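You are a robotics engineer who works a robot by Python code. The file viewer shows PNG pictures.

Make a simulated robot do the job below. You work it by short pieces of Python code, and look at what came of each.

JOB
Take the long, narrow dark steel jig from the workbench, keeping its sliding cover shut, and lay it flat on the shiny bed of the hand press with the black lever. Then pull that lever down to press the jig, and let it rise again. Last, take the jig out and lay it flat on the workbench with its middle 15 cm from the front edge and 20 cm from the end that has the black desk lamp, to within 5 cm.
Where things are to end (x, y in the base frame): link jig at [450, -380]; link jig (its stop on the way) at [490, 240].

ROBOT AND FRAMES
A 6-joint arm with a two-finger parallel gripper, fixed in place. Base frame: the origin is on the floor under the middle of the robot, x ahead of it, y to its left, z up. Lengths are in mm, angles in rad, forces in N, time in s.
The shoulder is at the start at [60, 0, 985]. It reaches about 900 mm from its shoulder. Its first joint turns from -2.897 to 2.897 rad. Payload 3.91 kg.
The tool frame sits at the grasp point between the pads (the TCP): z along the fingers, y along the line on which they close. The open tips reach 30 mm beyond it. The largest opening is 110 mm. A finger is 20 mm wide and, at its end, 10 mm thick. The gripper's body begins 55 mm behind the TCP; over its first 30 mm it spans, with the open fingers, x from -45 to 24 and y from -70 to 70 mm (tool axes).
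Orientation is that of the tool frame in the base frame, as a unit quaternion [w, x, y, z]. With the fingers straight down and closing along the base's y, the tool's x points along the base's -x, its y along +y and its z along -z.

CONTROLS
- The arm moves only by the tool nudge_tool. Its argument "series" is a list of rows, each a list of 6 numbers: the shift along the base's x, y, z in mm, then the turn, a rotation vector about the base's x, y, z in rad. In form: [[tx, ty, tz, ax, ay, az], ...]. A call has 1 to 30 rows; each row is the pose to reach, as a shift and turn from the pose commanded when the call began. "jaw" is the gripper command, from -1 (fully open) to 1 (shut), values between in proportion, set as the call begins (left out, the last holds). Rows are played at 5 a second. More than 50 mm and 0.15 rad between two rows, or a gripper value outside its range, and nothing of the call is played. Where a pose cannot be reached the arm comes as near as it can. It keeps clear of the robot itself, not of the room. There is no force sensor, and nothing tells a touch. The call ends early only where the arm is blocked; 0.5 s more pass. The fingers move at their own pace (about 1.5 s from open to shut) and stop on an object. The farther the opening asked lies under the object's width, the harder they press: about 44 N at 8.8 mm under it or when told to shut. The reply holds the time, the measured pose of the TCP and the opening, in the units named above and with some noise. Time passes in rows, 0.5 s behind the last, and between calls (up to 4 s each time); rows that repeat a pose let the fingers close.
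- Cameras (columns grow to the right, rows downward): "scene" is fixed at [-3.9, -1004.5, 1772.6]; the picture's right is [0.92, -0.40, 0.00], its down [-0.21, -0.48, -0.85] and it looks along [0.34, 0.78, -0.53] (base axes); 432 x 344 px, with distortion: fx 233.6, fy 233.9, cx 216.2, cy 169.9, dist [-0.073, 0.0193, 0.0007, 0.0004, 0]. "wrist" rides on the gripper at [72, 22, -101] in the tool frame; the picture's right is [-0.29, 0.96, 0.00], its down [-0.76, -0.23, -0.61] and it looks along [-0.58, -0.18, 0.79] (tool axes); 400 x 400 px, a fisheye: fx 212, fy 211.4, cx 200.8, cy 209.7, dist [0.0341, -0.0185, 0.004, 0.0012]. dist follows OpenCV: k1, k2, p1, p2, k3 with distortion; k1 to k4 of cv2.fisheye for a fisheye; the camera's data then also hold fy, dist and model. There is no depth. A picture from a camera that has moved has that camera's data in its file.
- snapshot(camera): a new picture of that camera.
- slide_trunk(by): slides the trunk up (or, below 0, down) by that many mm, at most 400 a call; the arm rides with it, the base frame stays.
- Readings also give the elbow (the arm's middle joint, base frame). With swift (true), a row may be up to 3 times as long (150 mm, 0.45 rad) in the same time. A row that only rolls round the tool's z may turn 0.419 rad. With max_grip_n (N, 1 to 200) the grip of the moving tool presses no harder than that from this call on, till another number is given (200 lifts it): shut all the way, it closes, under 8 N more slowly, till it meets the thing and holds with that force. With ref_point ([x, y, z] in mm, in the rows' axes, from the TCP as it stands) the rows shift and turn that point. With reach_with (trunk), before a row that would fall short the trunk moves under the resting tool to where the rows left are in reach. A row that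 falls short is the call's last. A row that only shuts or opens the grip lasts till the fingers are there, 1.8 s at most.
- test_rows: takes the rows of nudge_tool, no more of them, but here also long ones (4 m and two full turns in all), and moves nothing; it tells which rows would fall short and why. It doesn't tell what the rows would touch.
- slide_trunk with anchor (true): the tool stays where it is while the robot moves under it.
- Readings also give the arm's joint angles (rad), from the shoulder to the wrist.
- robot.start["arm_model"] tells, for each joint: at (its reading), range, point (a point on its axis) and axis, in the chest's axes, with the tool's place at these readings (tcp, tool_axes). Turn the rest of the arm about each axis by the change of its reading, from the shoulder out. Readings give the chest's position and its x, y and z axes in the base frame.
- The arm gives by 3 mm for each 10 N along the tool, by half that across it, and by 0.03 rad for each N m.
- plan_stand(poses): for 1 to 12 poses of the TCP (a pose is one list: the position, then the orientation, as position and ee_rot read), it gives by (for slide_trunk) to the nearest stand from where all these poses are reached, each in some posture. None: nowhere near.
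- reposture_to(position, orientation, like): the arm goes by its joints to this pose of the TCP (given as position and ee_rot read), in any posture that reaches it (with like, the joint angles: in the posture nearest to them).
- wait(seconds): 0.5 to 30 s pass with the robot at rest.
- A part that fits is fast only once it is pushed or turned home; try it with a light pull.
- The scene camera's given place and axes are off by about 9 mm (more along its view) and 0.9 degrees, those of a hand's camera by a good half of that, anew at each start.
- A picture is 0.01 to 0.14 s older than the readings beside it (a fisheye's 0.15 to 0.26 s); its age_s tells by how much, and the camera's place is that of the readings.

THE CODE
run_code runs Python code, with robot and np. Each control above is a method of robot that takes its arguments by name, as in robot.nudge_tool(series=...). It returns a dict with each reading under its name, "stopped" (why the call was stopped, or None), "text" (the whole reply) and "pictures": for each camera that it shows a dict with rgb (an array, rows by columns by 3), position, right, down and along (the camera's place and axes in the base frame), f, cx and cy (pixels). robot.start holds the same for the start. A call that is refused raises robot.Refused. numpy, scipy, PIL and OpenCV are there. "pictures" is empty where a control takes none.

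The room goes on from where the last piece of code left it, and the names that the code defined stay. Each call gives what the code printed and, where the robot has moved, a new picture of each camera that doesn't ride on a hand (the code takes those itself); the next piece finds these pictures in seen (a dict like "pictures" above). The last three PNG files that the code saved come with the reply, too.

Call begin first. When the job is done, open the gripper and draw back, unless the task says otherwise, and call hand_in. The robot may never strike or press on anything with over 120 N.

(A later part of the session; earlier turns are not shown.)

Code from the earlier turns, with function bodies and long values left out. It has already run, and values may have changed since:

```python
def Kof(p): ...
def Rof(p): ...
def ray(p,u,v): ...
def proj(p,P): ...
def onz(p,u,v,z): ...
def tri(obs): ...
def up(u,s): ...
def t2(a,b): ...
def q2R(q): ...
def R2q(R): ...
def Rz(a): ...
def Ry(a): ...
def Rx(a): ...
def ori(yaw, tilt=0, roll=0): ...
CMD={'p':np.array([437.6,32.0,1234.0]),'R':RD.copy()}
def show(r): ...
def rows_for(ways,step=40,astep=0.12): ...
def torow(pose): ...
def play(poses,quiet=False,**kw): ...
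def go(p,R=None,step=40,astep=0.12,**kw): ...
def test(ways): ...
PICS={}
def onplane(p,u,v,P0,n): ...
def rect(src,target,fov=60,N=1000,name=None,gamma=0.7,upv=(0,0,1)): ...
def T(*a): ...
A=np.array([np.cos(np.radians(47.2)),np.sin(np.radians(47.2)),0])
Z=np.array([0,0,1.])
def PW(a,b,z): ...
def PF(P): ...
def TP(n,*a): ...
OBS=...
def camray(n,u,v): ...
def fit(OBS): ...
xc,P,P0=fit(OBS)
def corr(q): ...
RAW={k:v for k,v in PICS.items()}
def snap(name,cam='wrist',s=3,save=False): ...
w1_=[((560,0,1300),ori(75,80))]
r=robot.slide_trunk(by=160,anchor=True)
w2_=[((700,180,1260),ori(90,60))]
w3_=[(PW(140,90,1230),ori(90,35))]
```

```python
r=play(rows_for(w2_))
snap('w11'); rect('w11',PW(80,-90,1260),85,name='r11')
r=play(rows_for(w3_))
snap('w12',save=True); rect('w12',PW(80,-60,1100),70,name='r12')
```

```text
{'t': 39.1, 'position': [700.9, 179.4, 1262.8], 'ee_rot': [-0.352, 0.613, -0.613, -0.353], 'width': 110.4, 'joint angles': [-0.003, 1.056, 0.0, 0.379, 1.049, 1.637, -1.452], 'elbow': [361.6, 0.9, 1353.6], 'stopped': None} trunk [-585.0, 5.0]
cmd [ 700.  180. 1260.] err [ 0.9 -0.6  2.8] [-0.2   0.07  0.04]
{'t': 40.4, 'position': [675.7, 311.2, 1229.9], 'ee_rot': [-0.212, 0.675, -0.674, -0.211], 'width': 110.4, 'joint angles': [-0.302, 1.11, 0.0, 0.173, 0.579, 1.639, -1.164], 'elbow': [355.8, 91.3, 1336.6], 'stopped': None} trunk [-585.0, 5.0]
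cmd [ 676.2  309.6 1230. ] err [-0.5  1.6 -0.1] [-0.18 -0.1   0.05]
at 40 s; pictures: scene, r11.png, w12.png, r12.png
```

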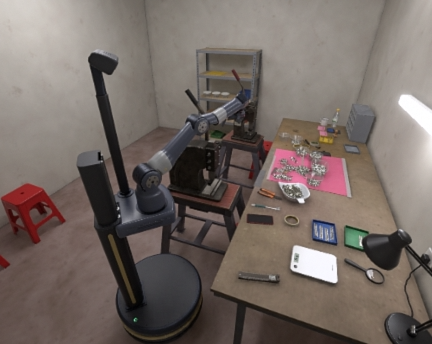

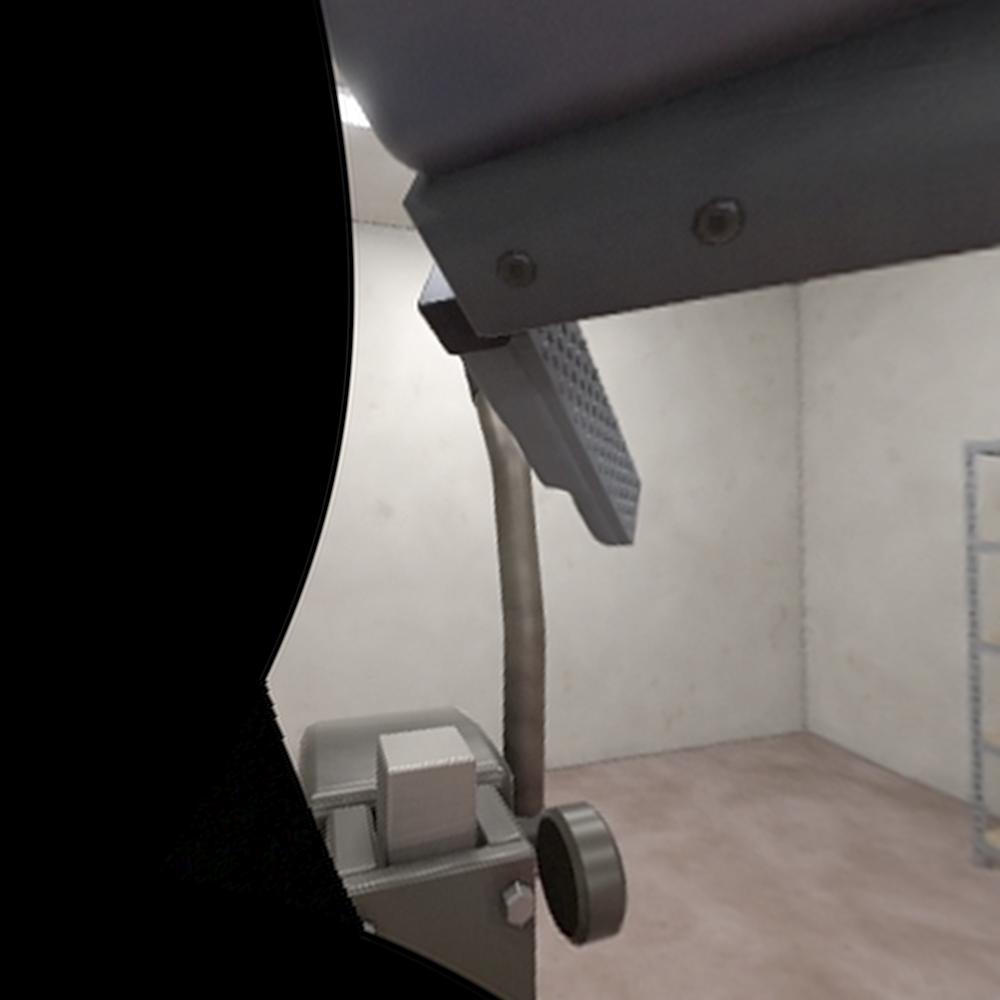

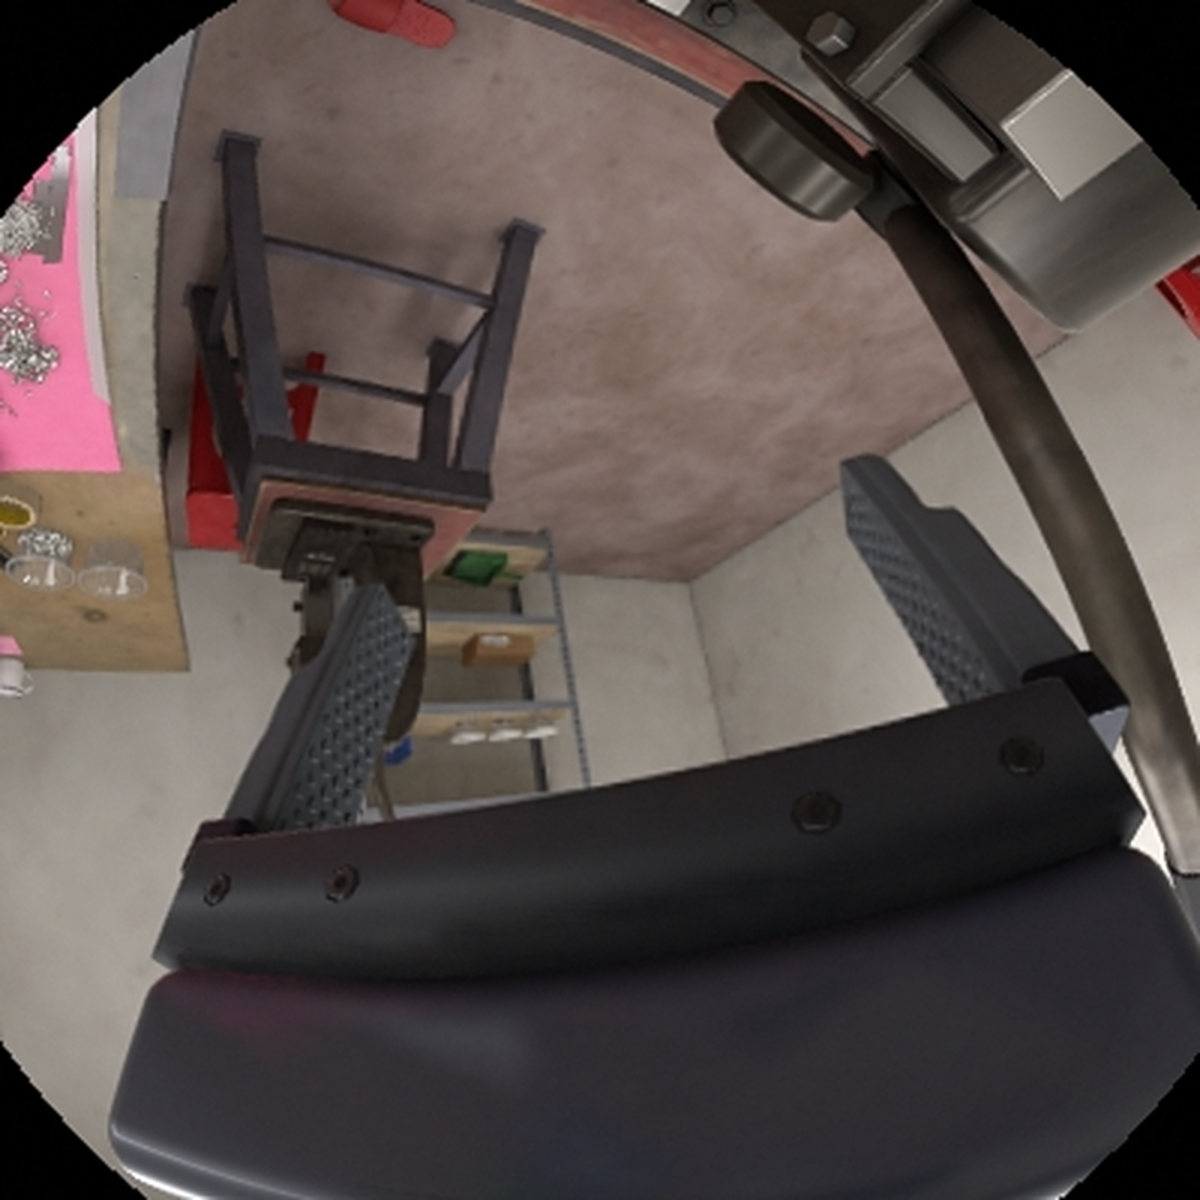

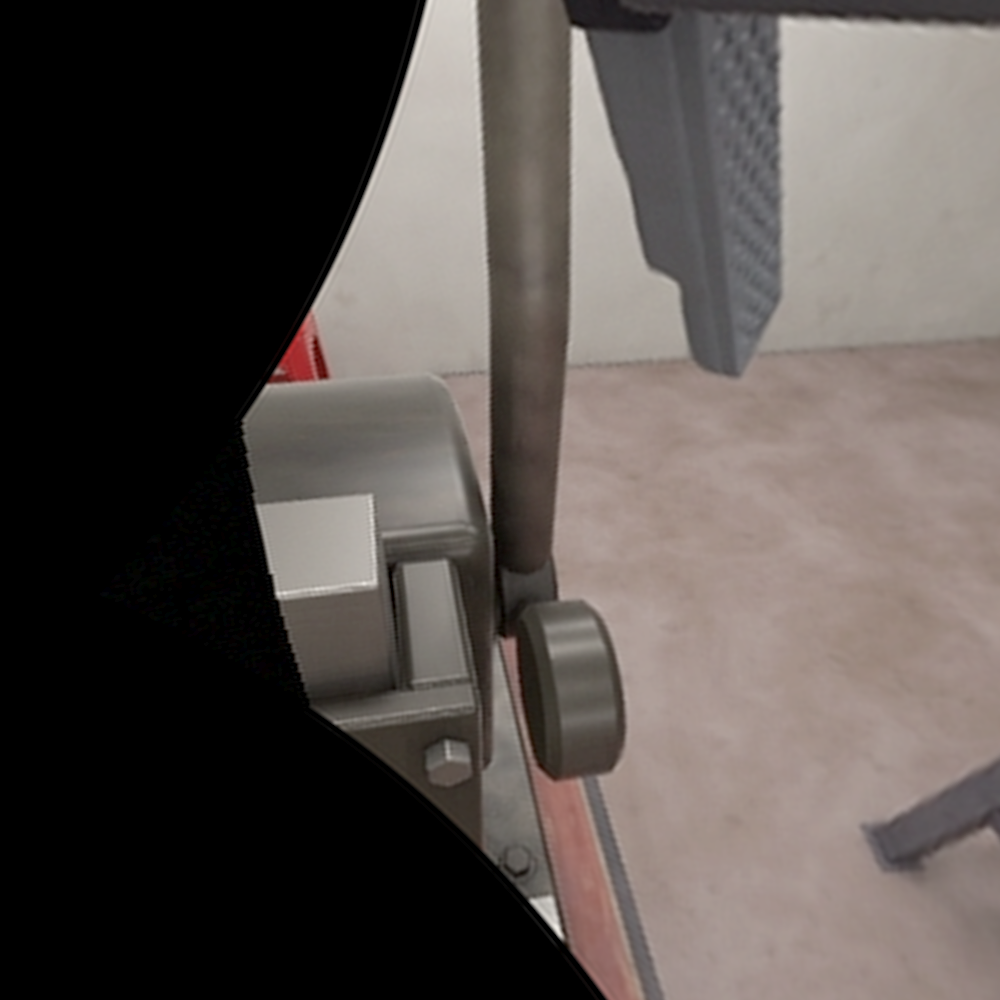

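```python
PICS['S1']=PICS['s1']
def s4(u,v): return ('S1',up(u,4),up(v,4))
TP('handle top',('r10',427,277),s4(747,361))
TP('handle bot',('r10',475,363),s4(789,417))
TP('handle bot',('r10',475,363),('r11',487,395),('w12',up(1192,3),up(872,3)))
TP('bend',('r10',513,425),s4(813,453))
TP('bend',('r10',513,425),('r11',511,455))
TP('bend2',('r10',536,560),('r11',524,620),('r12',529,270))
TP('base',('r11',526,815),('r12',524,568))
TP('disc',('r10',620,716),('r11',583,873),('r12',570,688))
TP('ram top ff',('r10',573,646),('r11',474,757),('r12',377,583))
TP('ram top fb',('r10',527,632),('r11',456,727),('r12',373,494))
TP('bolt',('r10',612,729),('r11',518,905),('r12',449,762))
for n in ['r10','r11','r12','r1']: print(n,PF(PICS[n]['position']))
```

```text
handle top [ 427.3  453.5 1429.7] PF [  76.5 -190.4 1429.7] [1.7, 1.7]
handle bot [ 476.   408.1 1344.3] PF [  76.3 -123.8 1344.3] [0.8, 0.8]
handle bot [ 472.2  437.8 1347.4] PF [  95.5 -146.8 1347.4] [2.3, 6.1, 4.3]
bend [ 507.1  383.3 1289.1] PF [  79.2  -84.1 1289.1] [0.6, 0.6]
bend [ 507.6  397.  1290.8] PF [  89.6  -93.1 1290.8] [0.2, 0.2]
bend2 [ 524.9  383.8 1181.8] PF [  91.7  -71.4 1181.8] [2.3, 1.7, 2.9]
base [ 528.8  378.3 1057.8] PF [  90.3  -64.8 1057.8] [1.5, 1.5]
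disc [ 584.4  324.6 1073.7] PF [  88.7   12.5 1073.7] [2.1, 3.5, 1.6]
ram top ff [ 546.2  281.8 1137.8] PF [  31.3   13.5 1137.8] [1.1, 1.7, 1.3]
ram top fb [ 518.2  309.6 1137.8] PF [  32.7  -25.9 1137.8] [2.7, 1.9, 1.5]
bolt [ 571.7  276.1 1084.1] PF [  44.5   36.1 1084.1] [2.9, 3.4, 1.6]
r10 [-274.6  244.1 1248.6]
r11 [ -47.   260.  1251.7]
r12 [  38.4  149.9 1272.5]
r1 [-489.9  241.  1232.3]
at 40 s; pictures: none, as the robot has not moved
```

```python
r=play(rows_for([(PW(-20,150,1300),ori(70,50)),(PW(-200,-20,1300),ori(55,65))]))
snap('w13'); rect('w13',PW(40,-70,1200),90,name='r13')
r=play(rows_for([(PW(-150,-130,1430),ori(47.2,80))]))
snap('w14'); rect('w14',PW(88,-120,1340),70,name='r14')
```

```text
{'t': 43.8, 'position': [364.2, 134.9, 1300.6], 'ee_rot': [0.476, -0.389, 0.749, 0.248], 'width': 110.4, 'joint angles': [0.087, -0.26, 0.0, 2.049, 1.19, 1.007, -1.559], 'elbow': [-64.2, 12.9, 1488.5], 'stopped': None} trunk [-585.0, 5.0]
cmd [ 364.4  134.8 1300. ] err [-0.2  0.1  0.6] [-0.04  0.11 -0.07]
{'t': 45.5, 'position': [316.7, 246.8, 1430.8], 'ee_rot': [0.59, -0.306, 0.702, 0.257], 'width': 110.4, 'joint angles': [-0.682, -0.438, 0.0, 1.908, 0.471, 0.307, -0.475], 'elbow': [-82.7, -115.7, 1461.4], 'stopped': None} trunk [-585.0, 5.0]
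cmd [ 317.7  246.3 1430. ] err [-1.   0.5  0.8] [ 0.05 -0.07 -0.11]
at 46 s; pictures: scene, r13.png, r14.png
```

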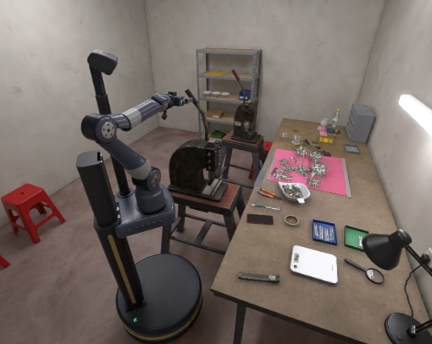

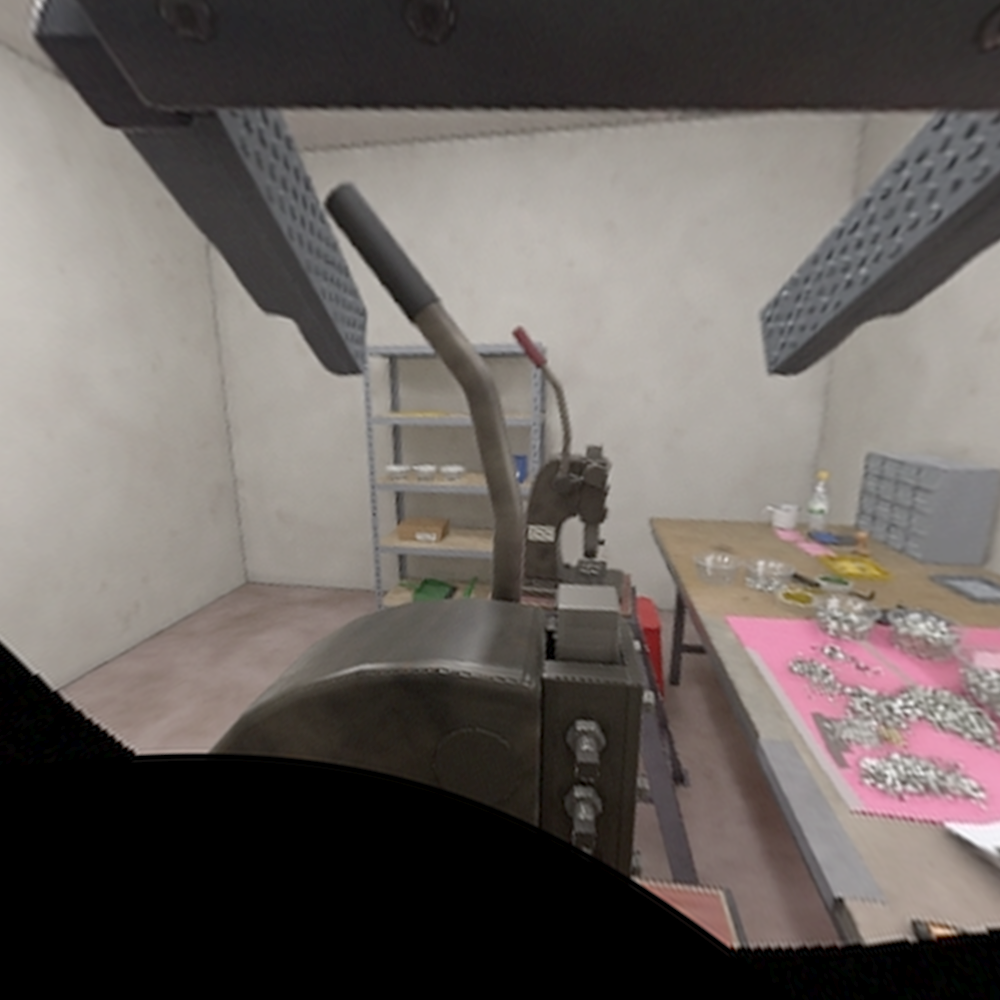

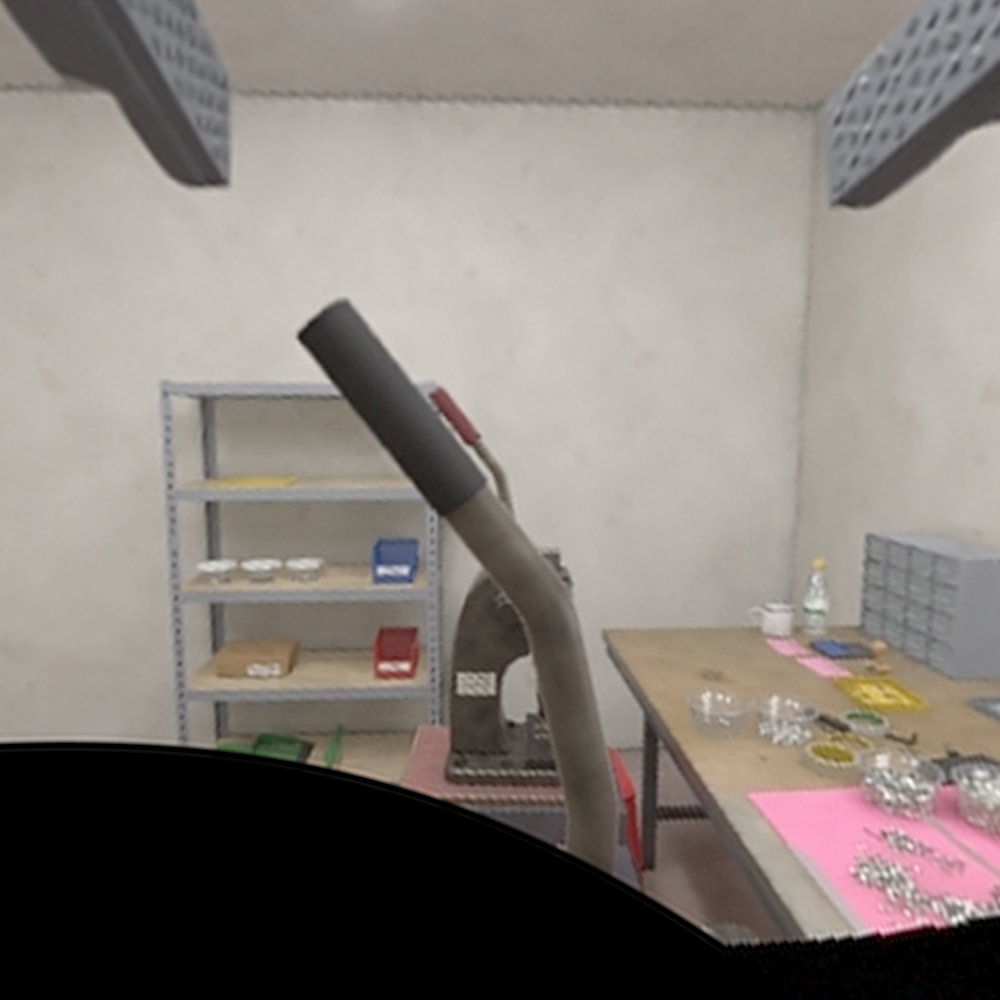

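```python
Ht=TP('handle top',('r10',427,277),('r13',338,194),('r14',322,317))
Hb=TP('handle bot',('r10',475,363),('r13',425,309),('r14',464,498))
TP('bend',('r10',513,425),('r13',480,385),('r14',548,605))
TP('ram top ff',('r10',573,646),('r11',474,757),('r12',377,583),('r13',615,587))
TP('ram top nf',('r10',531,657),('r11',387,772),('r13',619,614))
TP('ram top nb',('r10',486,643),('r11',378,735),('r13',559,610))
for a_ in (-33,-38,-43): print(a_,PF(onplane(PICS['r13'],473,760,PW(a_,0,0),A)))
for n,uv in [('r14',(300,336)),('r14',(345,298)),('r14',(443,516)),('r14',(486,482))]: print(PF(onplane(PICS[n],*uv,PW(88,0,0),A)))
r=play(rows_for([(PW(-150,30,1350),ori(50,60))]))
snap('w15'); rect('w15',PW(-30,-60,1060),50,name='r15',gamma=0.5)
```

```text
handle top [ 426.6  469.1 1429.8] PF [  87.5 -201.5 1429.8] [5.8, 2.9, 3.6]
handle bot [ 474.3  423.9 1343.3] PF [  86.7 -135.8 1343.3] [3.4, 1.8, 2.9]
bend [ 507.7  397.2 1286.6] PF [  89.8  -93.1 1286.6] [4.0, 3.4, 2.1]
ram top ff [ 547.   280.1 1138.6] PF [  30.6   15.3 1138.6] [1.1, 1.6, 2.0, 1.2]
ram top nf [ 518.3  250.2 1138.3] PF [ -10.8   14.5 1138.3] [2.8, 1.2, 1.8]
ram top nb [ 490.3  277.6 1138.9] PF [  -9.7  -24.6 1138.9] [2.7, 0.8, 2.1]
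-33 [ -33.   -79.9 1035.2]
-38 [ -38.   -79.  1039.5]
-43 [ -43.   -78.1 1043.7]
[  88.  -213.8 1418.1]
[  88.  -192.7 1435.8]
[  88.  -147.9 1332.2]
[  88.  -126.7 1348.7]
{'t': 47.1, 'position': [436.3, 137.7, 1350.3], 'ee_rot': [0.454, -0.365, 0.785, 0.212], 'width': 110.4, 'joint angles': [-0.003, -0.119, 0.0, 1.751, 0.965, 0.941, -1.234], 'elbow': [-13.3, -0.9, 1505.3], 'stopped': None} trunk [-585.0, 5.0]
cmd [ 435.1  137.6 1350. ] err [1.2 0.1 0.3] [ 0.15 -0.02 -0.08]
at 47 s; pictures: scene, r15.png
```

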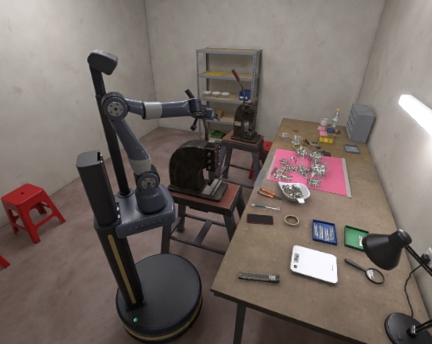

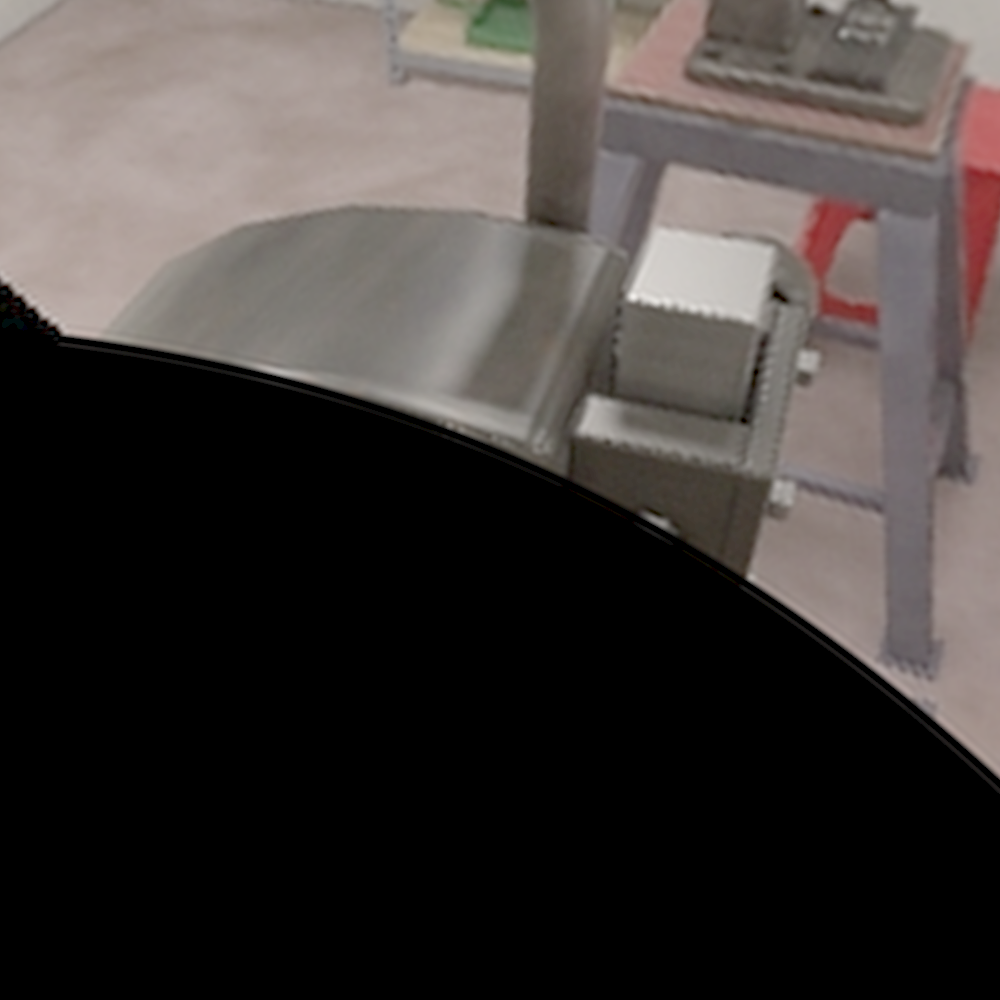

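```python
r=play(rows_for([(PW(-230,120,1250),ori(30,20))]))
r=robot.slide_trunk(by=-300); show(r)
CMD['p']=CMD['p']+np.array([0,0,-300.])
r=robot.slide_trunk(by=-150,anchor=True); show(r)
print(CMD['p'])
test([(PW(-190,0,900),ori(47.2,30)),(PW(-130,0,860),ori(47.2,35))])
```

```text
{'t': 49.5, 'position': [448.0, 18.5, 1249.8], 'ee_rot': [0.169, -0.253, 0.951, 0.044], 'width': 110.4, 'joint angles': [0.054, 0.072, 0.0, 1.613, 0.202, 1.164, -0.627], 'elbow': [57.7, -0.2, 1508.8], 'stopped': None} trunk [-585.0, 5.0]
cmd [ 446.8   17.7 1250. ] err [ 1.2  0.8 -0.2] [-0.03 -0.16 -0.22]
{'t': 53.8, 'position': [447.9, 18.2, 949.3], 'ee_rot': [0.169, -0.253, 0.951, 0.044], 'width': 110.4, 'joint angles': [0.054, 0.07, 0.0, 1.616, 0.204, 1.162, -0.628], 'elbow': [53.9, 0.8, 1208.5], 'stopped': None} trunk [-285.0, 305.0]
{'t': 56.7, 'position': [447.8, 18.7, 949.7], 'ee_rot': [0.168, -0.253, 0.952, 0.044], 'width': 110.4, 'joint angles': [0.052, 0.08, 0.0, 1.154, 0.187, 1.607, -0.538], 'elbow': [59.9, -0.9, 1060.0], 'stopped': None} trunk [-135.0, 455.0]
[446.77608376  17.70917465 950.        ]
every row is in reach
at 57 s; pictures: scene
```

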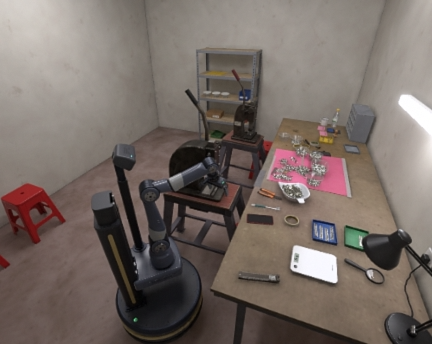

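```python
r=play(rows_for([(PW(-190,0,900),ori(47.2,30)),(PW(-130,0,860),ori(47.2,35))]))
snap('w16'); rect('w16',PW(-30,0,795),55,name='r16',gamma=0.6)
r=play(rows_for([(PW(-120,0,835),ori(47.2,45))]))
snap('w17'); rect('w17',PW(-30,0,795),55,name='r17',gamma=0.6)
```

```text
{'t': 59.0, 'position': [425.1, 171.7, 860.1], 'ee_rot': [0.276, -0.382, 0.874, 0.122], 'width': 110.4, 'joint angles': [-0.29, -0.021, 0.0, 1.592, 0.344, 1.056, -0.627], 'elbow': [24.8, -9.9, 1058.4], 'stopped': None} trunk [-135.0, 455.0]
cmd [426.7 172.6 860. ] err [-1.6 -0.9  0.1] [0.17 0.03 0.06]
{'t': 60.0, 'position': [434.5, 179.3, 835.7], 'ee_rot': [0.35, -0.371, 0.846, 0.156], 'width': 110.4, 'joint angles': [-0.257, -0.038, 0.0, 1.751, 0.559, 0.81, -0.829], 'elbow': [17.5, -12.3, 1060.3], 'stopped': None} trunk [-135.0, 455.0]
cmd [433.5 180.  835. ] err [ 1.  -0.7  0.7] [0.21 0.14 0.26]
at 60 s; pictures: scene, r16.png, r17.png
```

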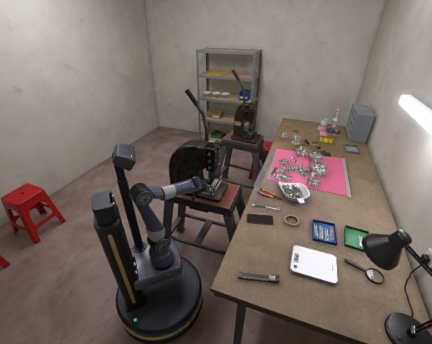

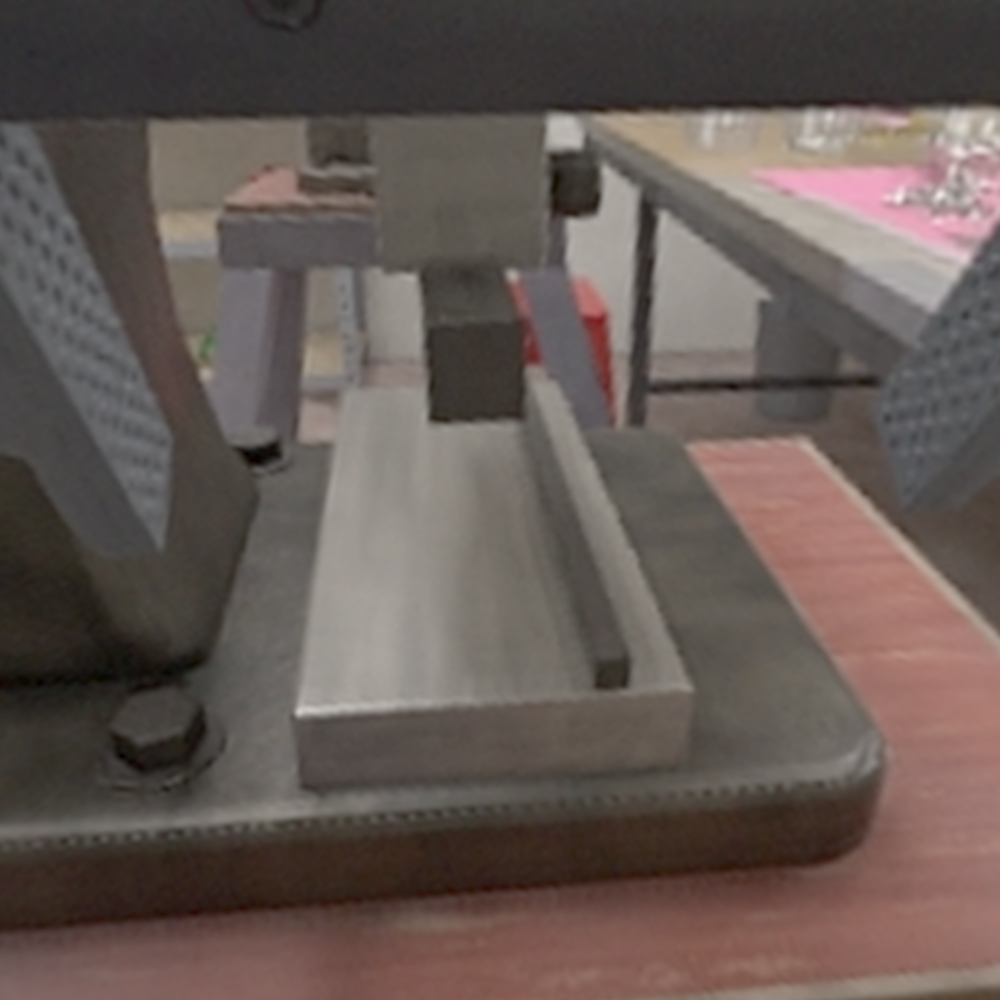

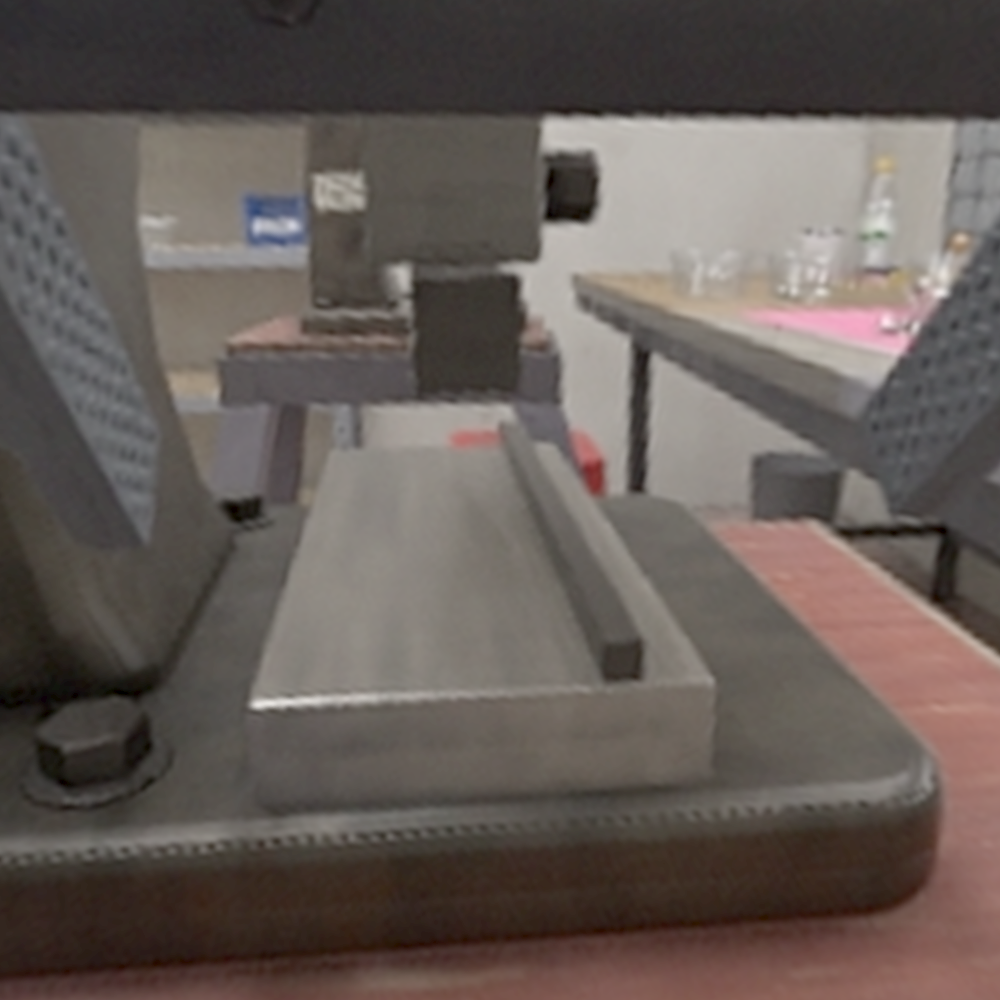

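```python
# r10+ were rectified from corrected cameras: take their camera-frame ray from the corrected pose, the pose from the raw one
def camray(n,u,v):
    o,d=ray(PICS[n],u,v); qc=PICS['w'+n[1:]]; q=RAW['w'+n[1:]]
    def on(R): U,_,Vt=np.linalg.svd(R); return U@Vt
    return np.array(q['position'],float),on(Rof(q)),on(Rof(qc)).T@d
OBS['bed nb']+=[('r16',296,712),('r17',249,704)]
OBS['bed nf']+=[('r16',693,688),('r17',716,682)]
OBS['bed fb']+=[('r16',347,390),('r17',331,448)]
OBS['bed ff']+=[('r17',557,445)]
OBS['bar nfb']+=[('r16',524,417),('r17',517,390)]
OBS['bar nft']+=[('r16',522,317),('r17',518,276)]
OBS['bar nbt']+=[('r16',425,320),('r17',411,279)]
OBS['ram nfb']+=[('r16',545,267),('r17',540,261)]
OBS['ram nbb']+=[('r16',381,270),('r17',367,263)]
OBS['rail nbb']=[('r16',595,689),('r17',604,680),('r2',508,680),('r3',447,647)]
OBS['rail nft']=[('r16',629,656),('r17',641,642),('r4',357,650)]
OBS['rail fft']=[('r16',546,368),('r17',519,422),('r3',680,509),('r4',733,585)]
OBS['ramtop ff']=[('r10',573,646),('r11',474,757),('r12',377,583),('r13',615,587),('r15',777,241)]
OBS['ramtop nf']=[('r10',531,657),('r11',387,772),('r13',619,614),('r15',757,324)]
OBS['ramtop nb']=[('r10',486,643),('r11',378,735),('r13',559,610),('r15',625,299)]
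OBS['ramtop fb']=[('r10',527,632),('r11',456,727),('r12',373,494),('r15',658,229)]
OBS['Htop']=[('r10',427,277),('r13',338,194),('r14',322,317)]
OBS['Hbot']=[('r10',475,363),('r13',425,309),('r14',464,498)]
xc2,P,P0=fit(OBS)
for k in P: print(k,P[k].round(1),PF(P[k]))
```

```text
rms 1.1418463940510877 0.9789229273538363 [ 1.8148e+00  3.6290e-01 -6.2700e-01 -1.1000e-03  4.8000e-03 -6.6000e-03] [0.5529 0.5697 0.9075 0.0013 0.0018 0.0019]
dot [ 369.7 -424.1  769.6] [-606.6  363.6  769.6]
nearL top [ 371.1 -407.7  768.1] [-593.5  353.6  768.1]
nearR top [ 354.8 -434.1  768.4] [-624.   359.5  768.4]
nearL bot [ 370.8 -407.8  753.8] [-593.8  353.3  753.8]
farL bot [ 533.4 -505.5  754.4] [-555.1  539.   754.4]
label nL [ 490.6 -488.3  772. ] [-571.5  495.9  772. ]
label nR [ 482.7 -503.   771.7] [-587.7  500.2  771.7]
label fL [ 515.2 -503.7  771.5] [-566.1  524.4  771.5]
label fR [ 506.9 -517.8  771.7] [-582.1  528.   771.7]
cover nL [ 382.6 -420.8  771.4] [-595.3  370.9  771.4]
cover nR [ 371.  -438.   771.6] [-615.8  374.1  771.6]
spot [ 347.3 -400.9  753.5] [-604.8  331.5  753.5]
forkL [ 536.  -506.4  775.9] [-553.9  541.6  775.9]
bar nfb [481.9 228.6 824.4] [-51.4   2.5 824.4]
bar nft [481.9 229.  846.5] [-51.1   2.3 846.5]
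bar nbt [467.1 243.1 846.5] [-50.8 -18.2 846.5]
bar ffb [567.7 318.2 825.5] [ 72.7   4.6 825.5]
bar fft [567.5 317.9 846.9] [ 72.3   4.6 846.9]
ram nfb [518.4 252.3 848. ] [ -9.2  13.2 848. ]
ram nbb [489.  280.5 847.7] [ -8.5 -27.6 847.7]
bed nb [418.4 235.  775.9] [-89.9 -48.4 775.9]
bed nf [480.6 179.  775.1] [-88.7  35.2 775.1]
bed ff [614.8 322.9 775.3] [108.1  35.9 775.3]
bed fb [556.9 381.8 774.4] [112.  -46.6 774.4]
rail n [469.2 190.3 780.5] [-88.2  19.2 780.5]
stand c [548.3  63.9 722.4] [-127.1  163.1  722.4]
stand cf [741.2 266.2 728.2] [152.3 167.2 728.2]
stand cb [185.7 400.  722.7] [-126.9 -331.4  722.7]
bolt b [246.6 421.4 758.7] [ -69.8 -301.2  758.7]
guide [509.2 219.8 934.5] [-39.3  28.5 934.5]
rail nbb [465.3 194.3 777.7] [-87.9  13.6 777.7]
rail nft [470.1 189.7 784.1] [-88.   20.2 784.1]
rail fft [606.1 327.9 785.8] [105.8  26.1 785.8]
ramtop ff [ 545.6  279.4 1136.4] [  29.2   14.8 1136.4]
ramtop nf [ 516.9  249.3 1135.9] [ -12.4   14.2 1135.9]
ramtop nb [ 488.3  276.6 1136.2] [ -11.9  -25.4 1136.2]
ramtop fb [ 516.9  307.  1135.4] [  29.9  -25.1 1135.4]
Htop [ 422.3  466.4 1426. ] [  82.6 -202.8 1426. ]
Hbot [ 470.7  422.2 1340.4] [  83.  -137.2 1340.4]
at 60 s; pictures: none, as the robot has not moved
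```

```python
xc=(xc+xc2)/2
r=play(rows_for([(PW(-200,0,900),ori(47.2,30)),(PW(-260,130,950),ori(20,10))]))
r=robot.slide_trunk(by=200,anchor=True); show(r)
JD=np.array([np.cos(np.radians(-31.3)),np.sin(np.radians(-31.3)),0]); JN=np.array([-JD[1],JD[0],0])
JC=np.array([444.5,-470.0,0])
ws=[((450,-380,900),ori(-31.3,0)),(JC+JD*105+JN*-22+Z*825,ori(-31.3,5))]
test(ws)
```

```text
{'t': 62.8, 'position': [433.4, -11.7, 950.2], 'ee_rot': [0.088, -0.173, 0.981, 0.014], 'width': 110.4, 'joint angles': [0.07, 0.124, 0.0, 1.08, 0.072, 1.773, -0.4], 'elbow': [76.1, -2.3, 1058.5], 'stopped': None} trunk [-135.0, 455.0]
cmd [433.7 -11.1 950. ] err [-0.3 -0.6  0.2] [-0.08 -0.27 -0.01]
{'t': 66.3, 'position': [434.4, -11.6, 949.5], 'ee_rot': [0.088, -0.173, 0.981, 0.014], 'width': 110.4, 'joint angles': [0.07, 0.138, 0.0, 1.669, 0.077, 1.173, -0.443], 'elbow': [81.0, 0.4, 1259.5], 'stopped': None} trunk [-335.0, 255.0]
would fall short: row 5 (row 5: joint 3 at its end (1 is at the shoulder); short by 13.0 mm and 0.0 rad; the last pose is in reach with the trunk moved by 100.0 mm; with reach_with the robot looks for a place from which the rows are in reach)
at 66 s; pictures: scene
```

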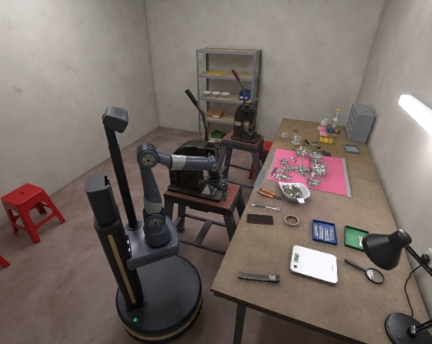

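```python
ws=[((450,-380,900),ori(-31.3,0)),(JC+JD*105+JN*-22+Z*822,ori(-31.3,12))]
test(ws)
r=play(rows_for(ws))
snap('w18',save=True); rect('w18',JC+JD*55+Z*765,70,name='r18',upv=JD)
```

```text
every row is in reach
{'t': 70.5, 'position': [522.0, -544.7, 820.4], 'ee_rot': [0.101, 0.268, 0.958, -0.028], 'width': 110.4, 'joint angles': [0.887, 1.246, 0.0, 0.283, 0.073, 1.414, -0.346], 'elbow': [272.7, -261.0, 1040.1], 'stopped': None} trunk [-335.0, 255.0]
cmd [ 522.8 -543.3  822. ] err [-0.8 -1.4 -1.6] [ 0.01 -0.04  0.05]
at 71 s; pictures: scene, w18.png, r18.png
```

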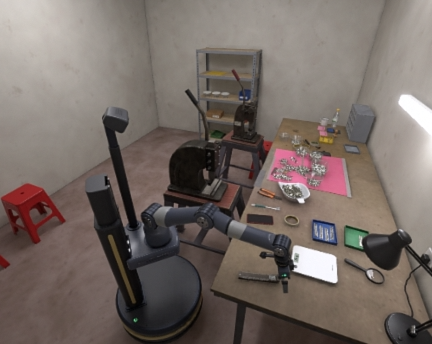

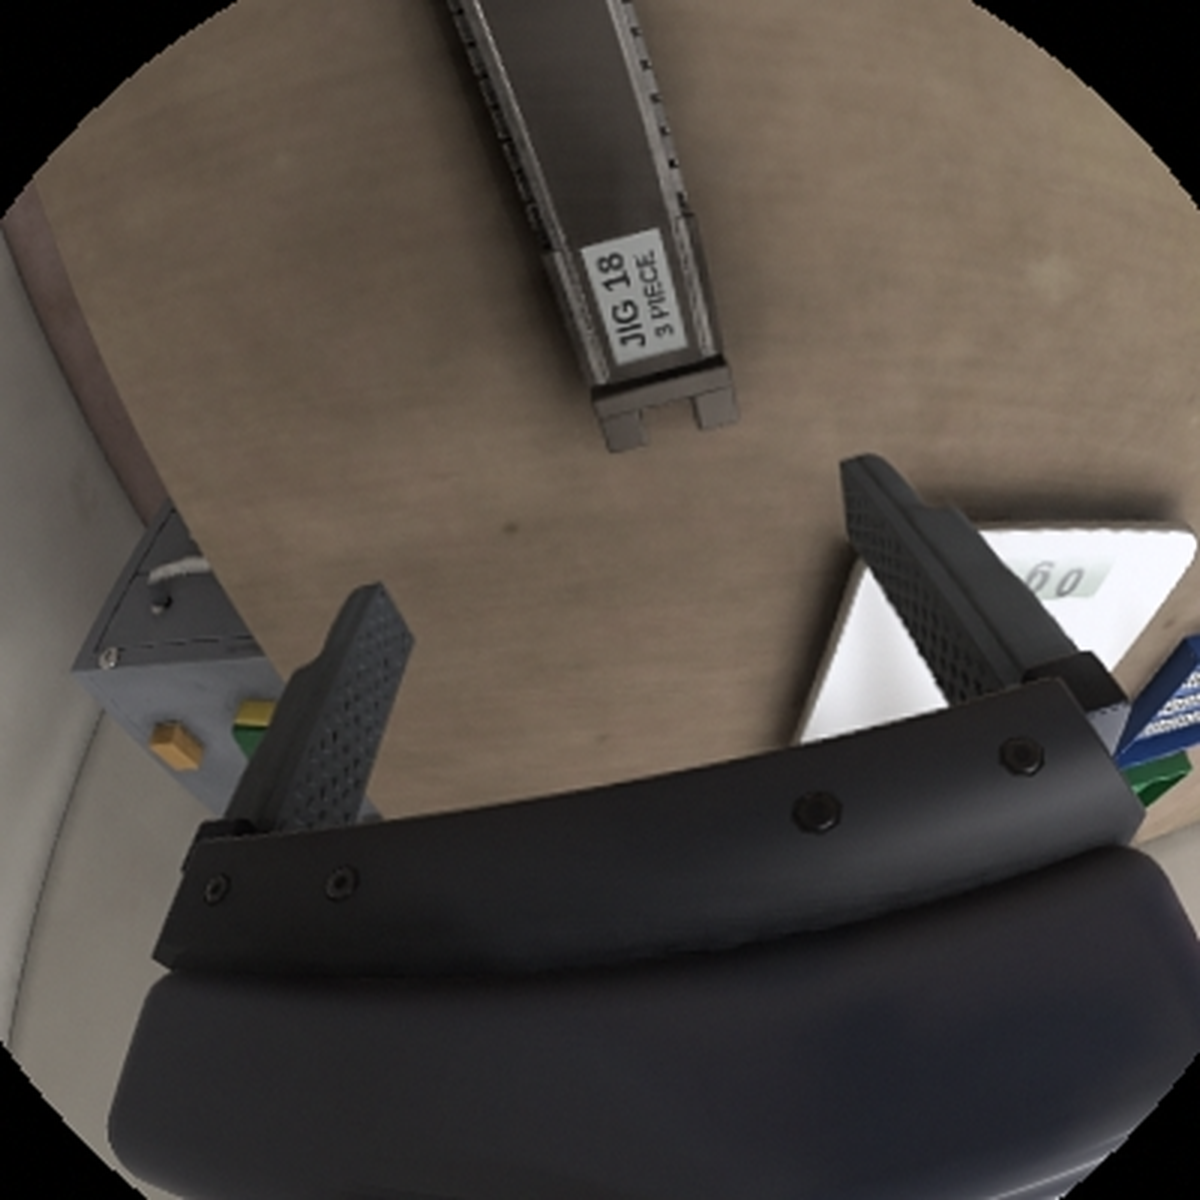

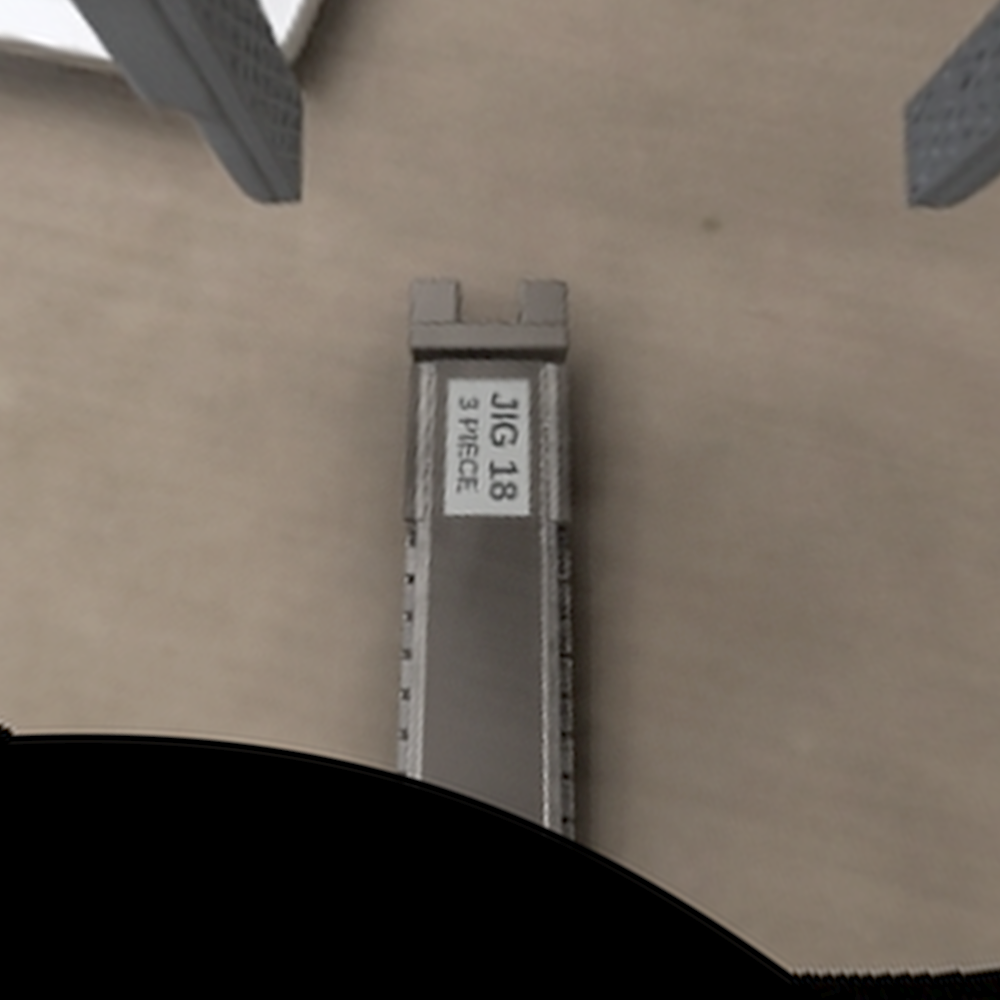

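```python
def JF(X): d=np.array(X)-JC; return np.array([d@JD,d@JN,X[2]]).round(1)
for nm,uv,z in [('lipL',(405,519),770.5),('lipR',(571,521),770.5),('forkL',(410,282),776.5),('forkR',(567,281),776.5),('forkL0',(410,349),776.5),('forkR0',(567,349),776.5),('beadL',(396,770),767),('beadR',(574,770),767),('covL',(409,770),771),('covR',(560,770),771)]:
    print(nm,JF(onz(PICS['r18'],*uv,z)))
for k in ['dot','nearL top','nearR top','nearL bot','farL bot','label nL','label nR','label fL','label fR','forkL','cover nL','cover nR']: print(k,JF(P[k]))
for k,uv in [('label nL',(444,514)),('label nR',(530,516)),('label fL',(448,378)),('label fR',(529,379))]: print(k,JF(onz(PICS['r18'],*uv,772.3)))
q=corr(RAW['w8']); PICS['c8']=q
rect('c8',JC+JD*65+Z*765,30,name='r8z',gamma=0.55)
```

```text
lipL [ 49.4  18.4 770.5]
lipR [ 49.1 -13.9 770.5]
forkL [ 98.   18.5 776.5]
forkR [ 98.5 -13.8 776.5]
forkL0 [ 82.8  18.  776.5]
forkR0 [ 83.  -13.3 776.5]
beadL [  3.3  18.8 767. ]
beadR [  3.3 -13.5 767. ]
covL [  3.7  16.  771. ]
covR [  3.6 -10.6 771. ]
dot [-8.780e+01  3.000e-01  7.696e+02]
nearL top [-95.   15.1 768.1]
nearR top [-95.3 -15.9 768.4]
nearL bot [-95.3  14.9 753.8]
farL bot [ 94.4  15.8 754.4]
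label nL [ 48.9   8.4 772. ]
label nR [ 49.8  -8.4 771.7]
label fL [ 77.9   7.9 771.5]
label fR [ 78.2  -8.4 771.7]
forkL [ 97.1  16.5 775.9]
cover nL [-78.4   9.9 771.4]
cover nR [-79.4 -10.8 771.6]
label nL [ 50.   10.8 772.3]
label nR [ 49.6  -5.8 772.3]
label fL [ 78.6  10.6 772.3]
label fR [ 78.5  -5.9 772.3]
at 71 s; pictures: r8z.png
```

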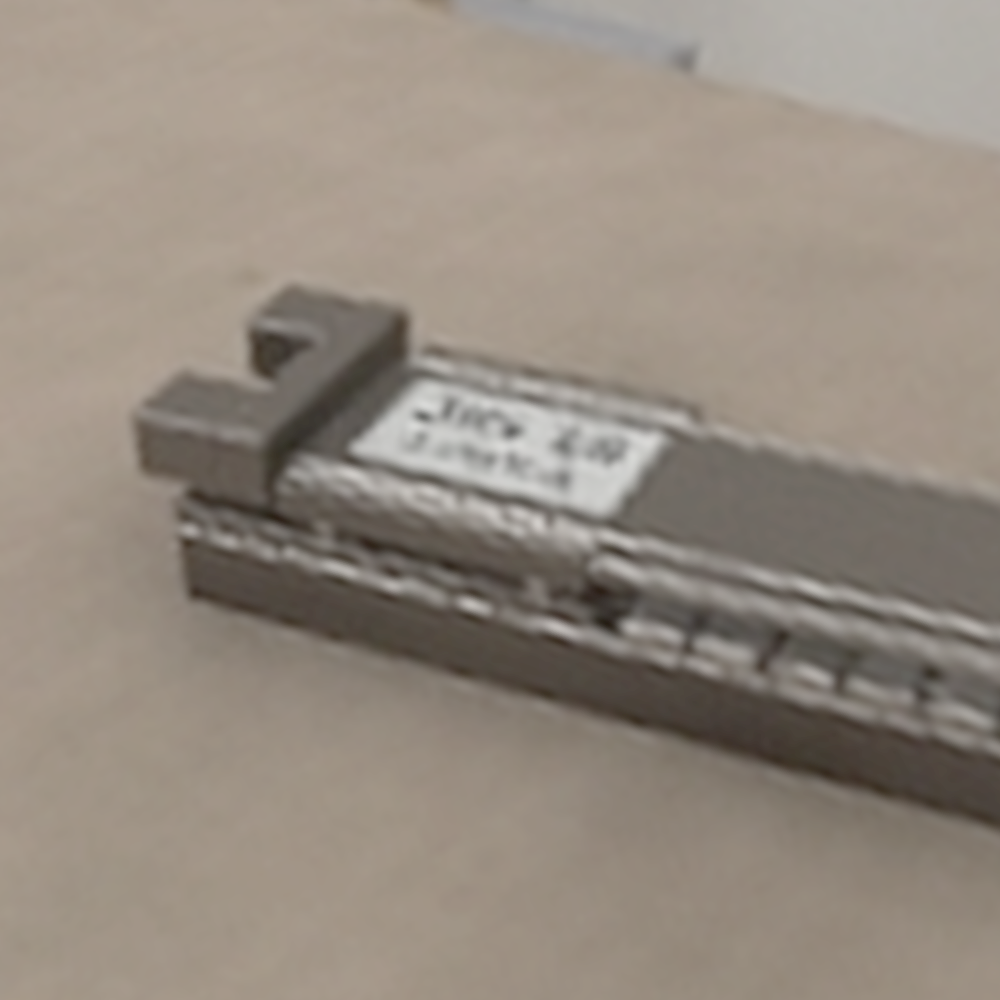

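```python
def jaw(w): return float(np.clip(1-w/55.,-1,1))
def meas(n=4):
    ps=[robot.wait(seconds=0.5) for _ in range(n)]
    return np.mean([x['position'] for x in ps],0), np.mean([x['width'] for x in ps])
G=JC+JN*1.0
r=go(G+Z*830,ori(-31.3,0),jaw=jaw(60))
r=go(G+Z*795,None,step=15)
snap('w19',save=True)
for z in (790,787,785,783):
    r=go(G+Z*z,None,quiet=True); m,wd=meas(3); print(z,(m-CMD['p']).round(2),wd)
    if m[2]-z>1.5: break
```

```text
{'t': 71.7, 'position': [444.9, -469.2, 829.3], 'ee_rot': [0.0, 0.269, 0.963, -0.001], 'width': 59.3, 'joint angles': [0.885, 0.96, 0.0, 0.801, -0.002, 1.377, -0.339], 'elbow': [236.6, -218.4, 1126.8], 'stopped': None} trunk [-335.0, 255.0]
cmd [ 445.  -469.1  830. ] err [-0.1 -0.1 -0.7] [-0.11  0.03  0.09]
{'t': 72.7, 'position': [445.0, -470.0, 795.0], 'ee_rot': [-0.001, 0.269, 0.963, 0.0], 'width': 59.3, 'joint angles': [0.885, 0.995, 0.0, 0.84, 0.0, 1.304, -0.339], 'elbow': [243.8, -221.7, 1116.0], 'stopped': None} trunk [-335.0, 255.0]
cmd [ 445.  -469.1  795. ] err [-0.  -0.9  0. ] [0.03 0.11 0.09]
790 [-0.52 -0.95 -0.27] 59.29999999999999
787 [-0.92 -0.15 -0.2 ] 59.29999999999999
785 [-1.02 -0.95  1.7 ] 59.29999999999999
at 79 s; pictures: scene, w19.png
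```

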